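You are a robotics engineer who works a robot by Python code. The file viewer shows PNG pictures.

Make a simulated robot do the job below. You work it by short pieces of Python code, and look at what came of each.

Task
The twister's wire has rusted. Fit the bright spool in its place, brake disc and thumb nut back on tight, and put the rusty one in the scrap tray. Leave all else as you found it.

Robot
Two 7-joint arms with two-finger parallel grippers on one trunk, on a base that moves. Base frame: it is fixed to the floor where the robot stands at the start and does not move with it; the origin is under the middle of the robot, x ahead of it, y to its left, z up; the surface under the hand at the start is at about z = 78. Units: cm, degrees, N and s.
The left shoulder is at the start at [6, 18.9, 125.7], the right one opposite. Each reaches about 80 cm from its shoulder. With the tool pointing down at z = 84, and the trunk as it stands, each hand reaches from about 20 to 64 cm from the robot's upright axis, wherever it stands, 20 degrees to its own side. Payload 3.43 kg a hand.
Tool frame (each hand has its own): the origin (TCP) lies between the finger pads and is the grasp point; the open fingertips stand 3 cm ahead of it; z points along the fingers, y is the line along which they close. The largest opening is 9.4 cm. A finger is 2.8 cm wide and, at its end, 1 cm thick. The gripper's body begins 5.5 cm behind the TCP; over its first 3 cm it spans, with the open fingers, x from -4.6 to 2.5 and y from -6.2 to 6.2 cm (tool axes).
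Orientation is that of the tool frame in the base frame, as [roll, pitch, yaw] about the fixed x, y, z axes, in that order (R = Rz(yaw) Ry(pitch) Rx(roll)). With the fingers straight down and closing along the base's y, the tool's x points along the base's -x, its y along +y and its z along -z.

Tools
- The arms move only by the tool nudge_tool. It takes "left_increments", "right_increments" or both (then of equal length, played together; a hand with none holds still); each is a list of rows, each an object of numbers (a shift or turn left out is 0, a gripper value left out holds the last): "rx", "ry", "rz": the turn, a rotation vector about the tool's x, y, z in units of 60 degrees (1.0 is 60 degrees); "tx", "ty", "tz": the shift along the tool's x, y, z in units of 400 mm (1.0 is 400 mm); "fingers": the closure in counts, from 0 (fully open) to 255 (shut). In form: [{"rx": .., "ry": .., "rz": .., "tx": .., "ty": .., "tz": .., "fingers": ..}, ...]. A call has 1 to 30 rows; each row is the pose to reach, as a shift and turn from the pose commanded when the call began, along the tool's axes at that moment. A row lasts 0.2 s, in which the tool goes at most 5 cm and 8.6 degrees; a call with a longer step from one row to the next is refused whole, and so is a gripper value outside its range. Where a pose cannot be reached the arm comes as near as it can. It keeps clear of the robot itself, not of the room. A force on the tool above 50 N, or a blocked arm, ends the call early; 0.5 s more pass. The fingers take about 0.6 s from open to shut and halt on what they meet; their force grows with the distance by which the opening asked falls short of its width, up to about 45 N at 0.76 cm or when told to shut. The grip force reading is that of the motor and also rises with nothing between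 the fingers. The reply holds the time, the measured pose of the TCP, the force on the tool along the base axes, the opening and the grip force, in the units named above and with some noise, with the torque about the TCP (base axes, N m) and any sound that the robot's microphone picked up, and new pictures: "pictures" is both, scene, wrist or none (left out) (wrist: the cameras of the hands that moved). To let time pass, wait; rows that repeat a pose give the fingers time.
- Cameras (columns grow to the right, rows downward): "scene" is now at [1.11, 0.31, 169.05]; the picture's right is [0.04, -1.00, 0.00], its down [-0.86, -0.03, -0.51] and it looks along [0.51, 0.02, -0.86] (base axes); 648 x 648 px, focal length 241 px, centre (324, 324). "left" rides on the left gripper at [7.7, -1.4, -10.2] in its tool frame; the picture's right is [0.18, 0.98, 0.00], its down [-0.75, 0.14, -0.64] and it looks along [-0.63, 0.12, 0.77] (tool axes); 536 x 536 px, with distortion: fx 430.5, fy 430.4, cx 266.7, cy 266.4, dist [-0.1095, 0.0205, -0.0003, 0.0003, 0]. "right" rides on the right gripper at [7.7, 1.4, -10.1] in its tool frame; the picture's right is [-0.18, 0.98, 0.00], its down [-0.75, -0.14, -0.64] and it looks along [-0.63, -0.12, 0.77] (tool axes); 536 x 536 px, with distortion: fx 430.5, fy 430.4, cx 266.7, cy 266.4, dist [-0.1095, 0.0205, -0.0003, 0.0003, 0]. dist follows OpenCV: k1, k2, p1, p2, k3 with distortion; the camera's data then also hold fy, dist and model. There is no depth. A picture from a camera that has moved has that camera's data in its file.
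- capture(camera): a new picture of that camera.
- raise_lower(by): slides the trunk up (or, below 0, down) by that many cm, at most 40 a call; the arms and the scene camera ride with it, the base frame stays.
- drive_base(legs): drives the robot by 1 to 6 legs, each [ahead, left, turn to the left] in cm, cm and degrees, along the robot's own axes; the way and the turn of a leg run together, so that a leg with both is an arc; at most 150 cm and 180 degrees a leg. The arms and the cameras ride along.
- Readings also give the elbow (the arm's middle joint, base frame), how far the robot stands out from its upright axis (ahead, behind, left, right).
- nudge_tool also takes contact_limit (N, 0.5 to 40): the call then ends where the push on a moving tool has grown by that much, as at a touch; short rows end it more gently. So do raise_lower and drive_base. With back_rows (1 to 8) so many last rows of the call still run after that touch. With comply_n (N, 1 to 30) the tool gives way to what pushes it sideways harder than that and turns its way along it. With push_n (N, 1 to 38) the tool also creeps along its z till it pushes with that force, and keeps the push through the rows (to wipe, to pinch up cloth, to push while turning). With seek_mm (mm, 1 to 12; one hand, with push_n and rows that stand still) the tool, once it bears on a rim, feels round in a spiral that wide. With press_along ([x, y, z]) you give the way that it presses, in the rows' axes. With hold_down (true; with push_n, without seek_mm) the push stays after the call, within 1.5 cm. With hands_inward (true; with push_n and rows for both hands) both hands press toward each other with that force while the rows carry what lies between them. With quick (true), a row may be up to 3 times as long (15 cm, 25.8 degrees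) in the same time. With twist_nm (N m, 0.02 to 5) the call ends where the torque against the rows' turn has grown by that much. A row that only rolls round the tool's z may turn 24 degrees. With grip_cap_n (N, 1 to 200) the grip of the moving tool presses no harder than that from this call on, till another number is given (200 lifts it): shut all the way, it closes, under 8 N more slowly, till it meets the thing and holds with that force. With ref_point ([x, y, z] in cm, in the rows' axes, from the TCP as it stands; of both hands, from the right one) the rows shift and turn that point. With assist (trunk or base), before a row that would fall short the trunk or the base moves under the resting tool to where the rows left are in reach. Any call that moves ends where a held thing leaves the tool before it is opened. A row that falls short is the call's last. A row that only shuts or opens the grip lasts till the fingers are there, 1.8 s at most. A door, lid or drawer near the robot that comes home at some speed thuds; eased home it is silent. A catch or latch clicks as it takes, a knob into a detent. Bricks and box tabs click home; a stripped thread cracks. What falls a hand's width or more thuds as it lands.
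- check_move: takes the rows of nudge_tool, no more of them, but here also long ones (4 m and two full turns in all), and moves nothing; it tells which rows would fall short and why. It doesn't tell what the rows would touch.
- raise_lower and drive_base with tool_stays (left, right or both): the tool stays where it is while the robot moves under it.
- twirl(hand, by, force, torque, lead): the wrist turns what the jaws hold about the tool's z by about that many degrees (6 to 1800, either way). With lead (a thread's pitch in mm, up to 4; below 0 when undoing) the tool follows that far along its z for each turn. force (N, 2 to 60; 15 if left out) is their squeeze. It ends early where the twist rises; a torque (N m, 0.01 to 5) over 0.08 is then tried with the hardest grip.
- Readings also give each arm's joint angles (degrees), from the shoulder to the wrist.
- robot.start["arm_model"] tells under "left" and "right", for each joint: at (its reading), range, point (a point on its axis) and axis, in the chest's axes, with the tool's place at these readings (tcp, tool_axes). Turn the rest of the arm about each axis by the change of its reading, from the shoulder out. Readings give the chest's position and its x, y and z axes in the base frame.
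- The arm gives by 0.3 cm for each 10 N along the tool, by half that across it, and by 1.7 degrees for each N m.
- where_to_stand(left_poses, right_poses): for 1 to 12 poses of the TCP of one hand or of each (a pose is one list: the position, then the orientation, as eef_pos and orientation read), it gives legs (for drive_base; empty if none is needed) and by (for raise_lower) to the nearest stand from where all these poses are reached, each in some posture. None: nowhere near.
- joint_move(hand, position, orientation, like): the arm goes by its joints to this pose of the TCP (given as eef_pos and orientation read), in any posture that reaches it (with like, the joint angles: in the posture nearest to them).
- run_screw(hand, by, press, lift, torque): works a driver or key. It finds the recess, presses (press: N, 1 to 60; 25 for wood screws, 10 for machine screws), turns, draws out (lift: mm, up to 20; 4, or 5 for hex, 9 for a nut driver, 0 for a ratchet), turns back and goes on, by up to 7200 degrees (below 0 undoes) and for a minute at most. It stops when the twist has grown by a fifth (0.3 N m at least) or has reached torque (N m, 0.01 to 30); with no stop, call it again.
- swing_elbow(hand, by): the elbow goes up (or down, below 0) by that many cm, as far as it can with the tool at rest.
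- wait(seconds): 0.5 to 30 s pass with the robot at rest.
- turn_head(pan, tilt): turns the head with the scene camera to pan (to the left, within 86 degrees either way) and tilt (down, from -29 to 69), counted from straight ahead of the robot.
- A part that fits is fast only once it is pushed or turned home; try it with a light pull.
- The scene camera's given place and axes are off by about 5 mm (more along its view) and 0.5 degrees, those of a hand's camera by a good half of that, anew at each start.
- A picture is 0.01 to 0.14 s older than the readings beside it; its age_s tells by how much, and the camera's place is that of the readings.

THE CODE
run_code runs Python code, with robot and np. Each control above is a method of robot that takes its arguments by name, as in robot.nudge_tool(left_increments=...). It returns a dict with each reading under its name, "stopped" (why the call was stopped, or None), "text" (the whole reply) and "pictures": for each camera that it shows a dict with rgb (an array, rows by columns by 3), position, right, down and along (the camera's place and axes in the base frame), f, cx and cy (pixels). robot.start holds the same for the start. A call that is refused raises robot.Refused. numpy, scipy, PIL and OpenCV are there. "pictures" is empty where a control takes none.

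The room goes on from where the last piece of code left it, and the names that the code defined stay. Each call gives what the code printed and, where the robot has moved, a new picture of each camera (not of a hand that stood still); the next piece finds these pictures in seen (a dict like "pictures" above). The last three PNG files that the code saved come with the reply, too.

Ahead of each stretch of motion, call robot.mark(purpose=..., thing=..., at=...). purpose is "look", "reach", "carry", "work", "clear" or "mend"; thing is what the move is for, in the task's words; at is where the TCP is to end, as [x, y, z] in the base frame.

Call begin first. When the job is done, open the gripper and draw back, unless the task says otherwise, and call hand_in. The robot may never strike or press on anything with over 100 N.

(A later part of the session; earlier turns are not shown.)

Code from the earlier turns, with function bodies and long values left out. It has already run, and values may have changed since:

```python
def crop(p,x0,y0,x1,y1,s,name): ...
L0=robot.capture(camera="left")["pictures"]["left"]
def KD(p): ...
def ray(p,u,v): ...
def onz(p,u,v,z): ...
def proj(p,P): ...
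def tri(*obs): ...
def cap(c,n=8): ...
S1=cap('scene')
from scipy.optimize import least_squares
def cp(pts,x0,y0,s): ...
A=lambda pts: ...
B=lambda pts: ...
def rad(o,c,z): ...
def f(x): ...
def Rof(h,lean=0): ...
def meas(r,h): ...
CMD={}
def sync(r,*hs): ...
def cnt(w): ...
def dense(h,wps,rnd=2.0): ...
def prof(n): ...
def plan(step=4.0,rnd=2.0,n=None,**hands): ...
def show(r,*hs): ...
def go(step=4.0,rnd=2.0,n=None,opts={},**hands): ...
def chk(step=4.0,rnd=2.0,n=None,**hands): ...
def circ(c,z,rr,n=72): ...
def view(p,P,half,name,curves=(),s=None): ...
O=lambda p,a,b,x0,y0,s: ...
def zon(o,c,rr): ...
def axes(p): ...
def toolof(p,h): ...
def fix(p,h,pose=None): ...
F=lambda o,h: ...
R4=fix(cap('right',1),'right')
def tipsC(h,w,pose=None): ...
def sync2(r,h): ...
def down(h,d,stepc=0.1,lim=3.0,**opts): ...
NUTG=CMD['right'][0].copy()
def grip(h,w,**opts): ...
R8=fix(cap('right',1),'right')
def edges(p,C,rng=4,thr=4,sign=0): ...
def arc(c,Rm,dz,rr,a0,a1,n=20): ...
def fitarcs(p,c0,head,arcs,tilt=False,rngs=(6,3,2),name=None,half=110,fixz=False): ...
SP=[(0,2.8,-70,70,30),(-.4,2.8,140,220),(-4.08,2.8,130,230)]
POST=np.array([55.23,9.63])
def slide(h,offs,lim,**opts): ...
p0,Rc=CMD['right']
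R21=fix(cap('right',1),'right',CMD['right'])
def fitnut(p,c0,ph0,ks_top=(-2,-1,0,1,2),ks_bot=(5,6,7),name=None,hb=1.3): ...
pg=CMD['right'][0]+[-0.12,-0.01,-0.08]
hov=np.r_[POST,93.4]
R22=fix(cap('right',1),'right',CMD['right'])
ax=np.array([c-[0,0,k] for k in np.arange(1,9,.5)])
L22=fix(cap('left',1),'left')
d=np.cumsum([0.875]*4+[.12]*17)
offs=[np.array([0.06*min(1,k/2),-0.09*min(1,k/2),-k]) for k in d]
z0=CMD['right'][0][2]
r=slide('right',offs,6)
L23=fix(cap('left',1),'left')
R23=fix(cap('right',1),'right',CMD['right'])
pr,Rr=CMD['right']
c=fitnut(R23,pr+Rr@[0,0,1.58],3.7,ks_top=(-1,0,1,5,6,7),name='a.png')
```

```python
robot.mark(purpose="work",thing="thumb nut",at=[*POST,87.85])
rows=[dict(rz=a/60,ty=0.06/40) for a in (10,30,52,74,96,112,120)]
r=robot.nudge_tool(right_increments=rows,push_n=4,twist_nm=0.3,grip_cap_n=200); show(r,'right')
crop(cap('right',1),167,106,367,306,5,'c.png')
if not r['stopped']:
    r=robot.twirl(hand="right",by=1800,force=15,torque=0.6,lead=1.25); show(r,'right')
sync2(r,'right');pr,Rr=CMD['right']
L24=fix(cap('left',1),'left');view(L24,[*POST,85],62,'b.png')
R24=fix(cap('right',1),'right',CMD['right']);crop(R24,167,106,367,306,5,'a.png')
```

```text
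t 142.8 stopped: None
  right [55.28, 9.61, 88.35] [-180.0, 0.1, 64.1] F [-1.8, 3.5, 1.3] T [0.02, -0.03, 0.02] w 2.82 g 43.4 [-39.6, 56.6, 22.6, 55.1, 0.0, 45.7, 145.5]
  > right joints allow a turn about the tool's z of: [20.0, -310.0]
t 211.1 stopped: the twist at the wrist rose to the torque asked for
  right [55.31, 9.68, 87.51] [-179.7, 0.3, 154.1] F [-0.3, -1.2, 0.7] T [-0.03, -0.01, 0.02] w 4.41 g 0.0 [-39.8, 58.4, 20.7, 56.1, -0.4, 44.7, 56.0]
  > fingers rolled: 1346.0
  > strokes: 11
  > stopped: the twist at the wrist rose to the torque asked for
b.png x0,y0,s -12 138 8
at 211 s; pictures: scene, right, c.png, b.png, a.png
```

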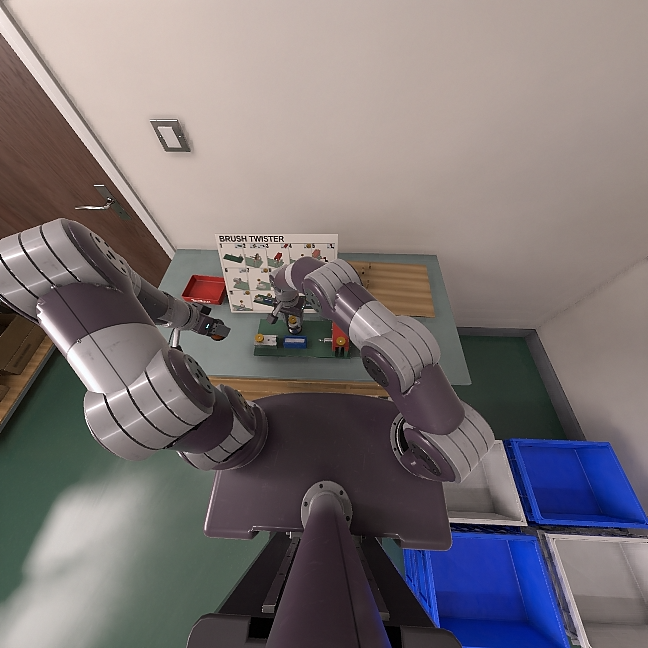

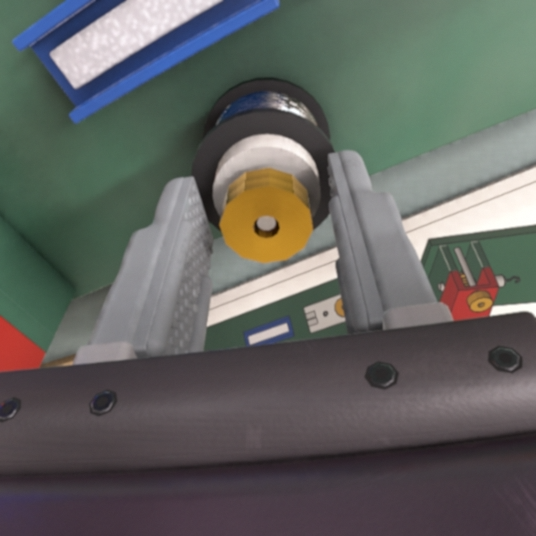

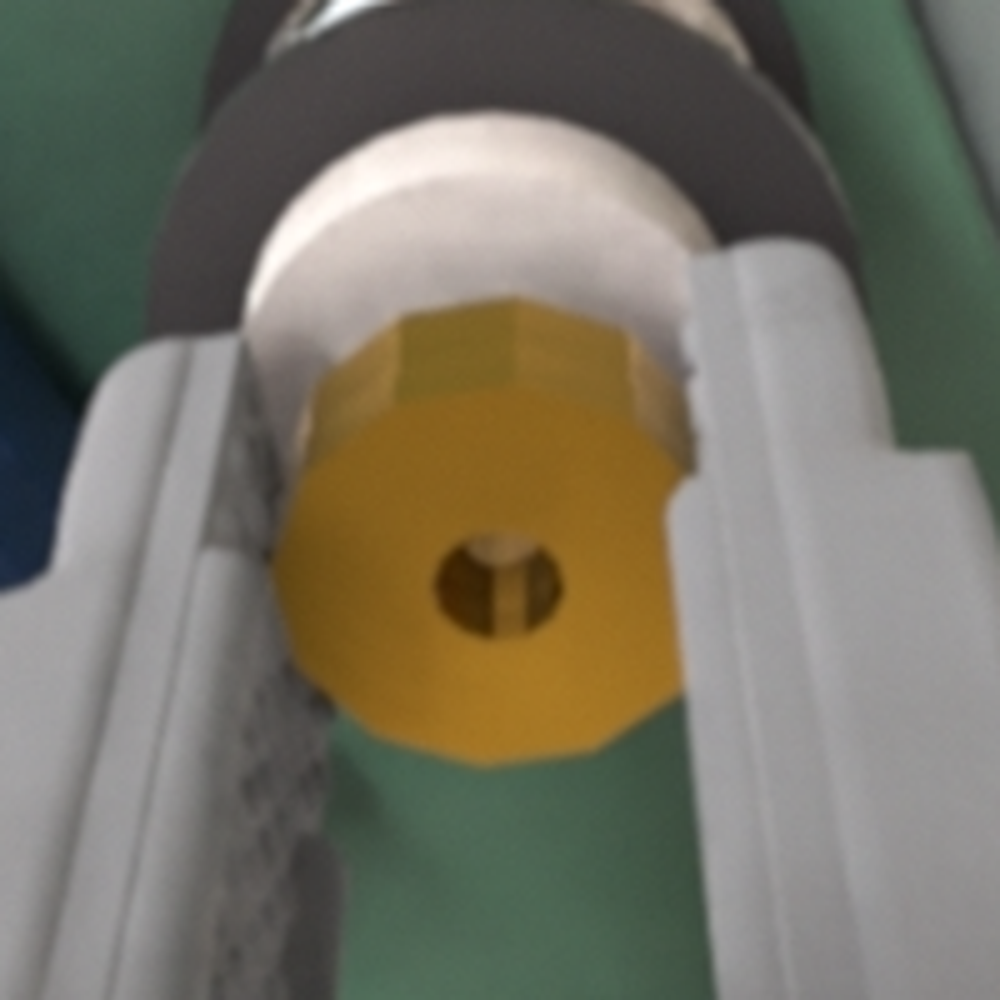

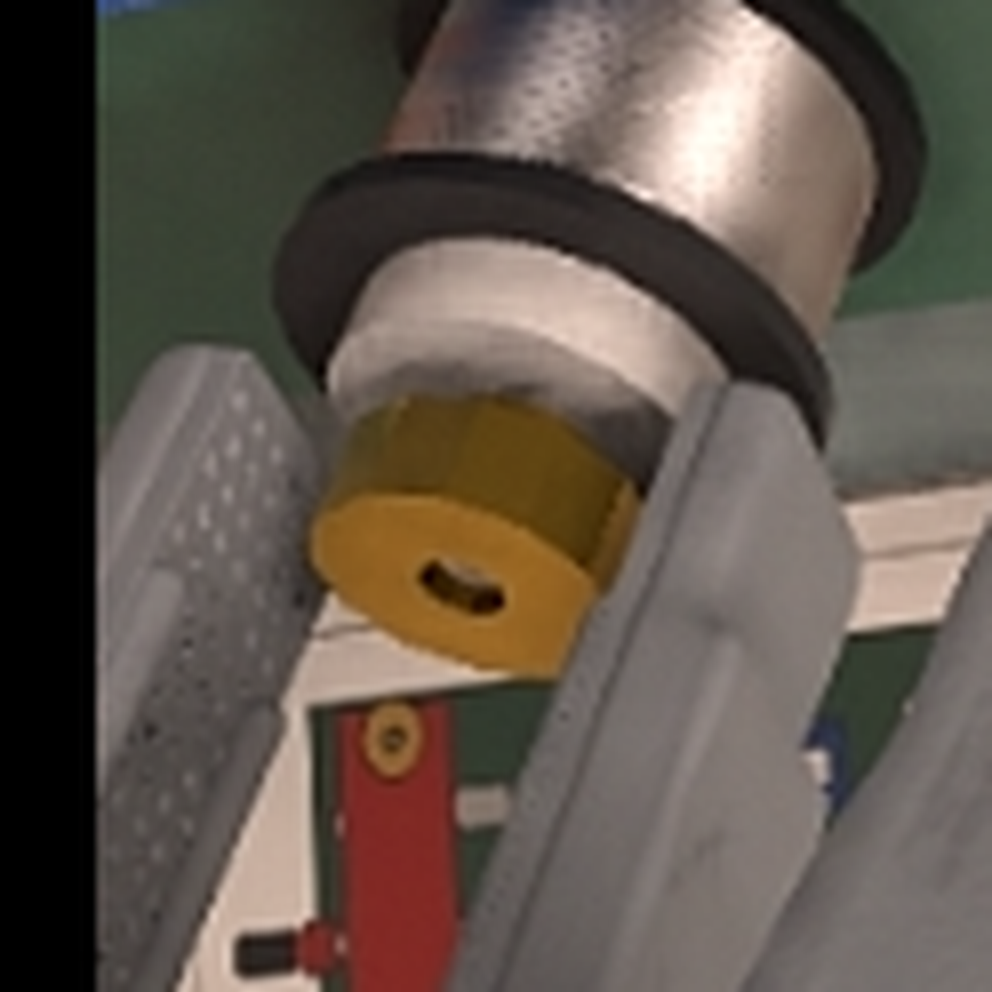

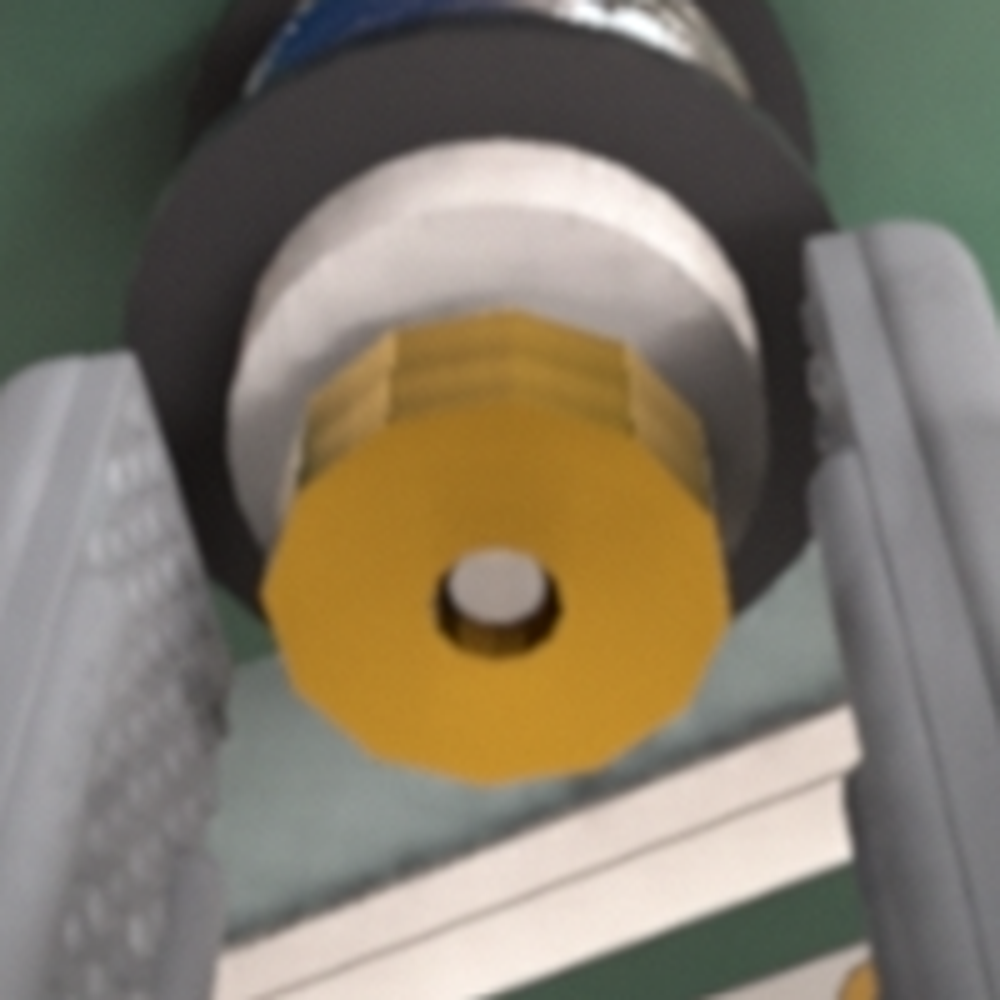

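```python
fitnut(R24,np.r_[POST,86.25],-26,ks_top=range(12))
S24=cap('scene',1)
crop(L24,386,150,536,300,6,'a.png')
for z in (81,82,83): print(z,[onz(*O(S24,a,b,165,255,12),z) for a,b in [(195,492),(330,235),(635,545),(735,268)]])
print('foot',[onz(*O(S24,a,b,165,255,12),78) for a,b in [(245,555),(665,595),(375,298),(795,685)]])
print('L foot',onz(L24,449,182,78),onz(fix(L0,'left'),361,313,78),'card corner',onz(L24,391,163,78),onz(fix(L0,'left'),338,285,78))
print('rim corner',tri((L24,451,210),(fix(L0,'left'),364,331)))
for z in (81,82,83): print(z,onz(L24,451,210,z),onz(L24,430,275,z),onz(L24,535,210,z),onz(L24,535,276,z))
sync2(r,'left')
for P in ([77,45,82.6],[78,45.5,82.6],[76,45,82.6]):
    P=np.array(P);print(P);chk(left=dict(wps=[([62,41,97],Rof(0,20)),(P+[-1,0,9],Rof(15,20)),(P,Rof(15,20))]))
```

```text
nut [ 55.21   9.68  86.25 -25.46   1.18] mad 0.007
81 [array([76.45, 53.85, 81.  ]), array([87.7 , 50.89, 81.  ]), array([72.16, 38.82, 81.  ]), array([84.15, 36.31, 81.  ])]
82 [array([75.6 , 53.23, 82.  ]), array([86.71, 50.3 , 82.  ]), array([71.37, 38.38, 82.  ]), array([83.2 , 35.91, 82.  ])]
83 [array([74.75, 52.6 , 83.  ]), array([85.72, 49.71, 83.  ]), array([70.57, 37.95, 83.  ]), array([82.25, 35.5 , 83.  ])]
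foot [array([75.94, 53.57, 78.  ]), array([72.23, 38.93, 78.  ]), array([87.29, 50.59, 78.  ]), array([67.84, 34.26, 78.  ])]
L foot [71.34 39.33 78.  ] [71.06 39.32 78.  ] card corner [67.28 34.69 78.  ] [66.68 34.71 78.  ]
rim corner (array([70.69, 38.97, 81.65]), [0.0, 0.0])
81 [71.58 39.02 81.  ] [82.9  36.24 81.  ] [73.74 46.16 81.  ] [86.48 47.43 81.  ]
82 [70.22 38.94 82.  ] [81.07 36.27 82.  ] [72.29 45.78 82.  ] [84.51 47.   82.  ]
83 [68.86 38.85 83.  ] [79.25 36.3  83.  ] [70.84 45.4  83.  ] [82.54 46.57 83.  ]
[77.  45.  82.6]
14 rows: every row is in reach
[78.  45.5 82.6]
14 rows: left hand would fall short: row 13, 14 (row 13: the arm is stretched; short by 1.7 cm and 0.0 degrees; the last pose is in reach with the trunk moved by -5.0 cm; with assist the robot looks for a place from which the rows are in reach)
[76.  45.  82.6]
14 rows: every row is in reach
at 211 s; pictures: scene, a.png
```

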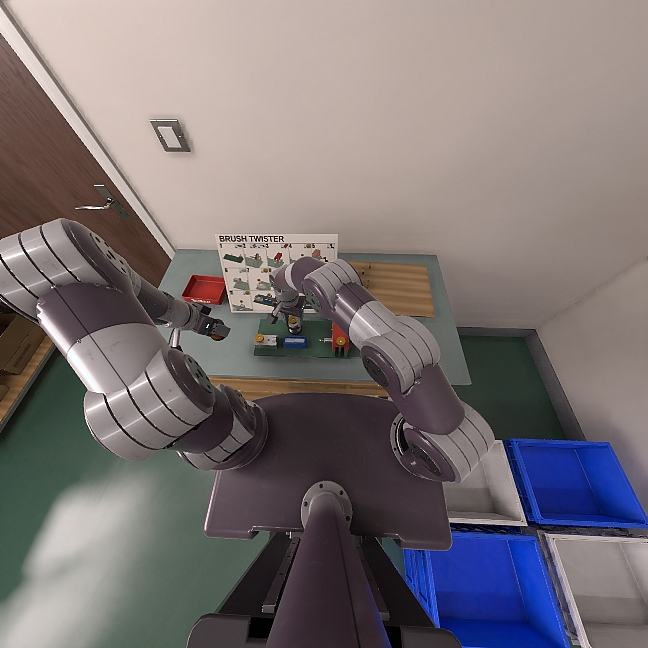

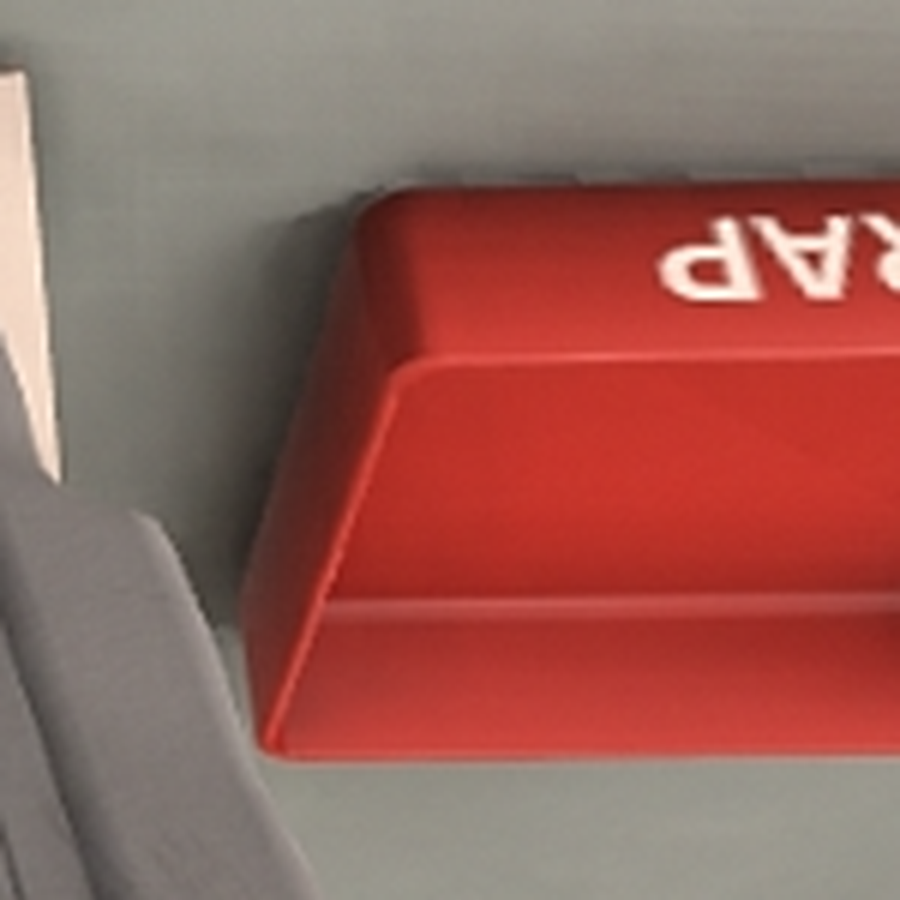

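```python
p0,Rc=CMD['right']
TP=np.array([77.9,45.0,91.0])
mv=dict(right=dict(wps=[(p0+[0,0,7],Rc),([48,1,102],Rof(-20)),([38.5,-15,107],Rof(-10))],w=9.4,wi=4),left=dict(wps=[([60,42,97],Rof(-18,20)),([72,45,94],Rof(-5,20)),(TP,Rof(-3,20))]))
t=chk(step=3.5,rnd=1.5,**mv); assert 'every row' in t
robot.mark(purpose="carry",thing="rusty spool",at=[77.9,45,83])
r=go(step=3.5,rnd=1.5,**mv)
sync2(r,'left');L25=fix(cap('left',1),'left',CMD['left']);pl,Rl=CMD['left']
c,Rm=fitarcs(L25,pl+Rl@[0,0,.8]+[0,0,.2],-3,[(0,2.8,-45,45,30)]+SP[1:],tilt=True); print('bottom',c-4.08*Rm[:,2])
view(L25,c-[0,0,3],240,'a.png',[circ(c,78.3,2.8)])
```

```text
15 rows: every row is in reach
t 215.3 stopped: None
  right [38.67, -14.99, 107.07] [-180.0, 0.1, 169.9] F [0.5, -0.4, -0.5] T [-0.04, -0.01, 0.01] w 9.42 g 0.1 [-11.4, -5.9, 29.1, 117.2, 0.1, 39.4, 11.5]
  left [77.96, 45.03, 91.18] [179.9, 20.0, 177.0] F [0.3, 0.0, -2.8] T [0.0, 0.01, 0.0] w 5.49 g 45.4 [34.1, 88.8, -5.3, 25.2, 11.1, 53.7, -32.4]
  > left joints allow a turn about the tool's z of: [140.0, -200.0]
  > right joints allow a turn about the tool's z of: [160.0, -180.0]
fit [78.33 45.02 90.53] tilt [ 0.1  -0.59] mad 0.006 [(30, -0.002), (20, -0.001), (20, -0.002)]
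bottom [78.37 45.03 86.45]
a.png x0,y0,s 27 -69 2
at 215 s; pictures: scene, right, left, a.png
```

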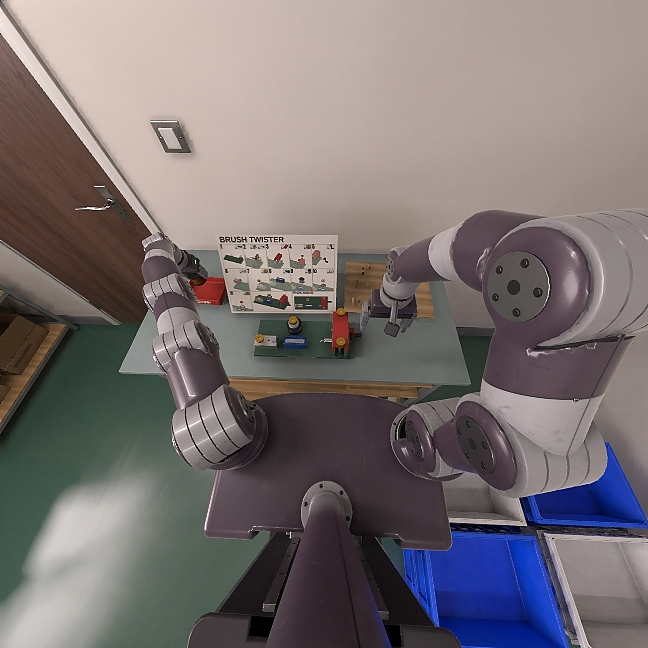

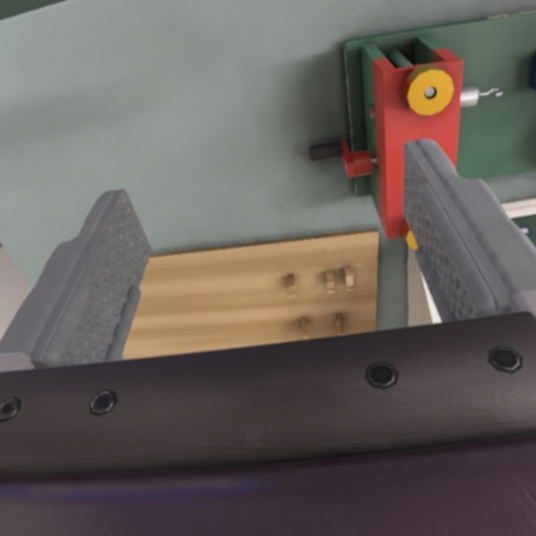

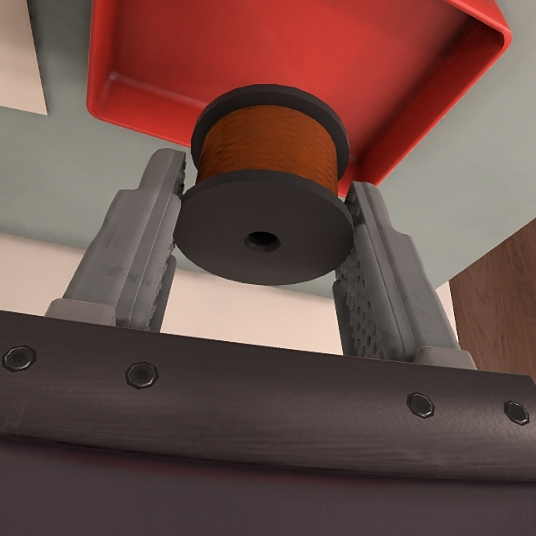

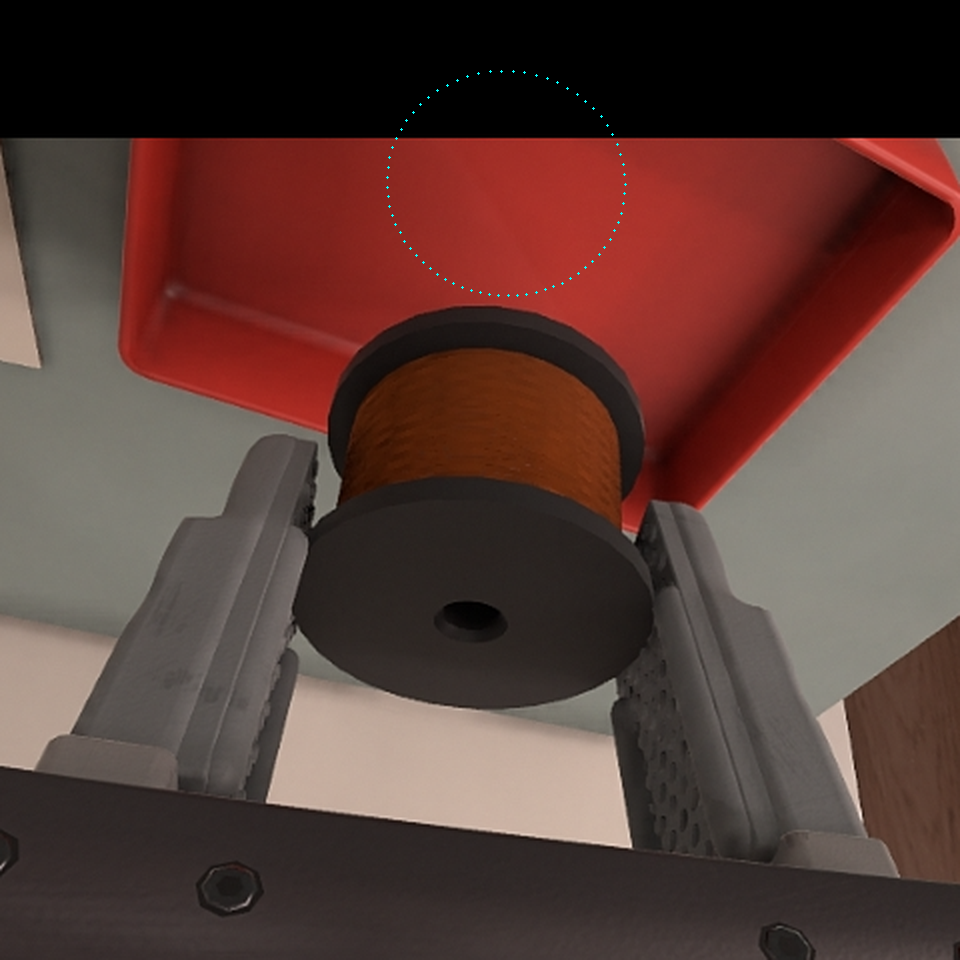

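```python
r=robot.raise_lower(by=-7); show(r,'left'); print(sync2(r,'left'));sync2(r,'right')
if not r['stopped']:
    r=down('left',1.8,0.13,lim=4)
    print('spool bottom',CMD['left'][0][2]-(pl[2]-86.45))
```

```text
t 217.3 stopped: None
  left [77.97, 45.06, 84.17] [179.9, 20.1, 176.9] F [0.3, 0.3, -2.7] T [0.0, 0.05, 0.01] w 5.49 g 44.8 [34.1, 92.3, -11.9, 29.0, 11.2, 53.1, -32.5]
[77.95 45.07 84.17]
t 220.6 stopped: stopped in row 14 (left hand): the force on the tool changed by as much as was asked; the commanded pose now lies on the row's line, as far along as the tool got
  left [77.95, 44.96, 82.87] [179.9, 20.1, 177.0] F [-0.6, 0.4, -0.6] T [-0.04, -0.02, 0.03] w 5.49 g 44.7 [34.1, 96.1, -12.2, 24.2, 11.0, 54.3, -32.3]
  > left joints allow a turn about the tool's z of: [140.0, -200.0]
  > stopped in row 14 (left hand): the force on the tool changed by as much as was asked; the commanded pose now lies on the row's line, as far along as the tool got
  at [77.85 45.03 82.82]
spool bottom 78.13748318509995
at 221 s; pictures: scene, right, left
```

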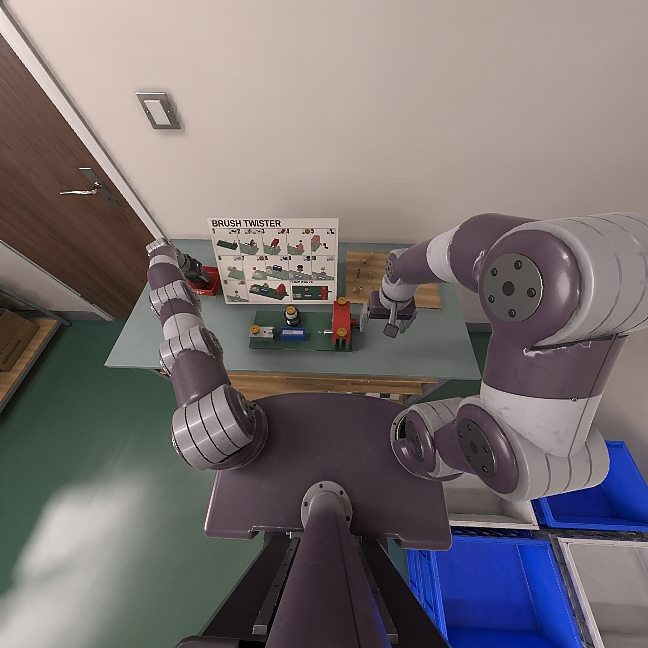

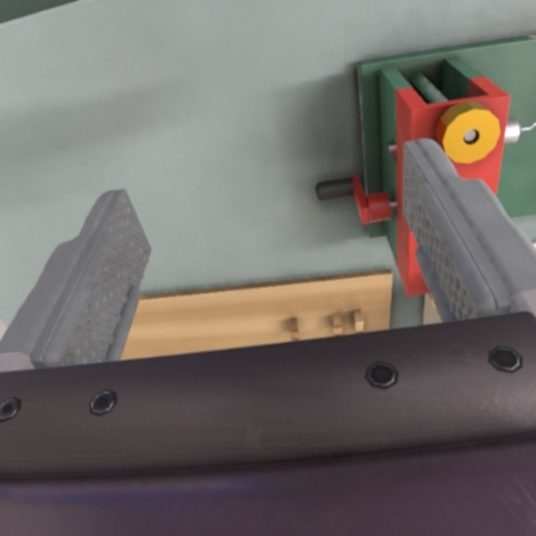

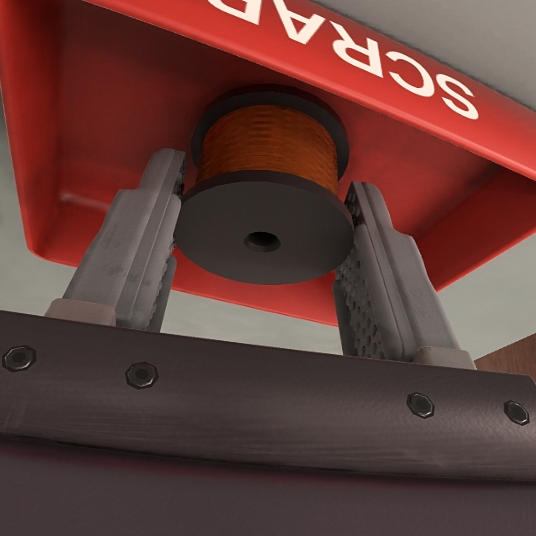

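```python
p0,Rc=CMD['left']
mv=dict(left=dict(wps=[(p0+[-2.2,0,8],Rc),([60,43,99],Rof(-3,12))],w=9.4,wi=4))
t=chk(step=3.2,rnd=1.3,**mv); assert 'every row' in t
robot.mark(purpose="clear",thing="rusty spool",at=[60,43,99])
r=grip('left',7.0)
r=go(step=3.2,rnd=1.3,**mv)
Sf=cap('scene',1); crop(Sf,160,210,450,390,4,'a.png')
print('tail nut now',onz(Sf,255.5,330,84.5),'before',onz(S1,263.8,347.5,84.5))
```

```text
12 rows: every row is in reach
t 221.1 stopped: None
  left [77.98, 44.95, 82.9] [179.9, 20.1, 177.0] F [-0.4, 1.1, -0.3] T [-0.04, 0.01, 0.01] w 6.99 g 0.0 [34.1, 97.0, -12.5, 22.6, 10.9, 55.3, -32.0]
  > left joints allow a turn about the tool's z of: [140.0, -200.0]
t 224.1 stopped: None
  left [60.09, 42.93, 99.1] [-179.9, 12.1, 177.0] F [0.7, -0.9, 0.2] T [0.0, 0.01, -0.01] w 9.39 g 0.0 [39.5, 35.2, 1.8, 93.6, 10.5, 39.6, -40.0]
  > left joints allow a turn about the tool's z of: [130.0, -210.0]
tail nut now [50.23 21.04 84.5 ] before [50.99 21.46 84.5 ]
at 224 s; pictures: scene, left, a.png
```

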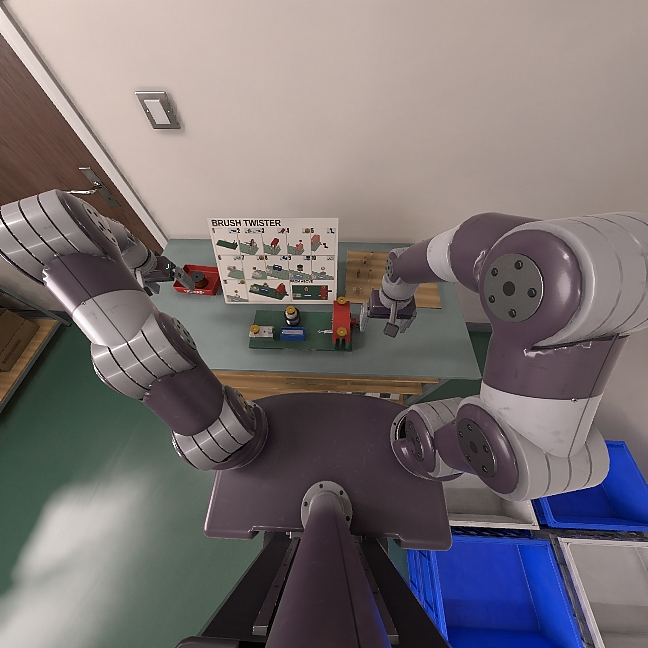

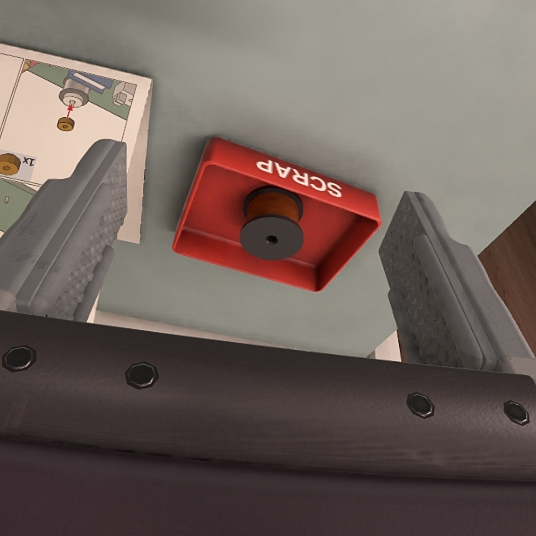

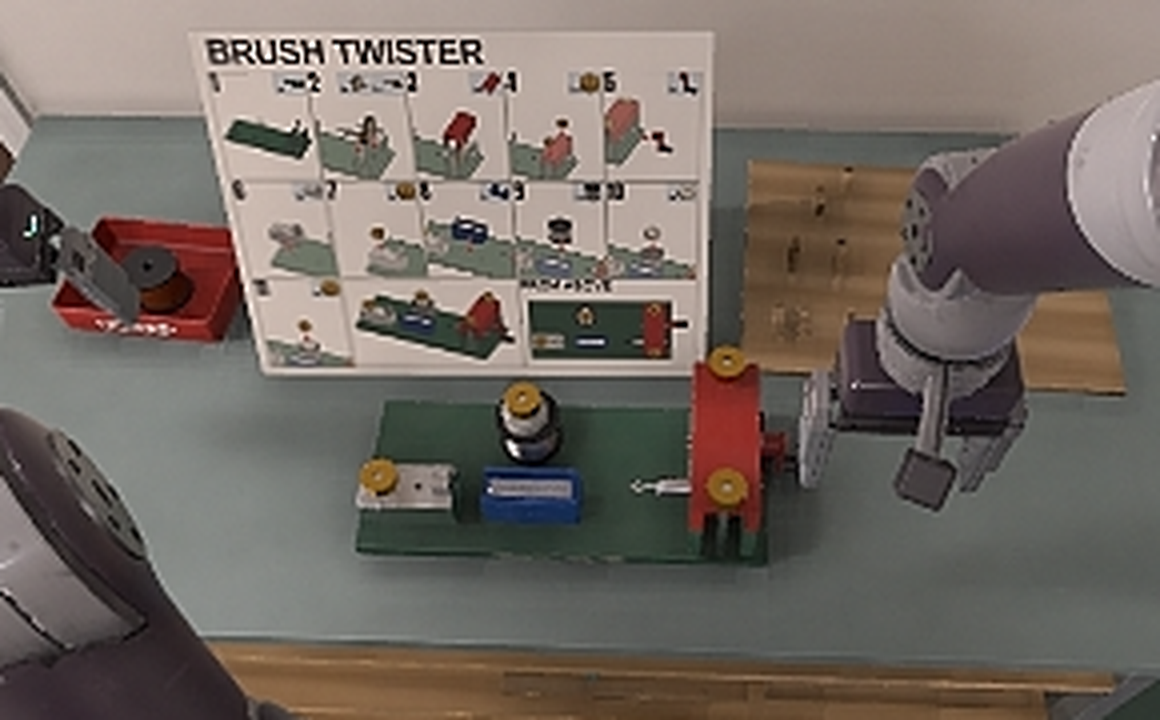

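Request:
hand_in()

```text
Handed in.
```

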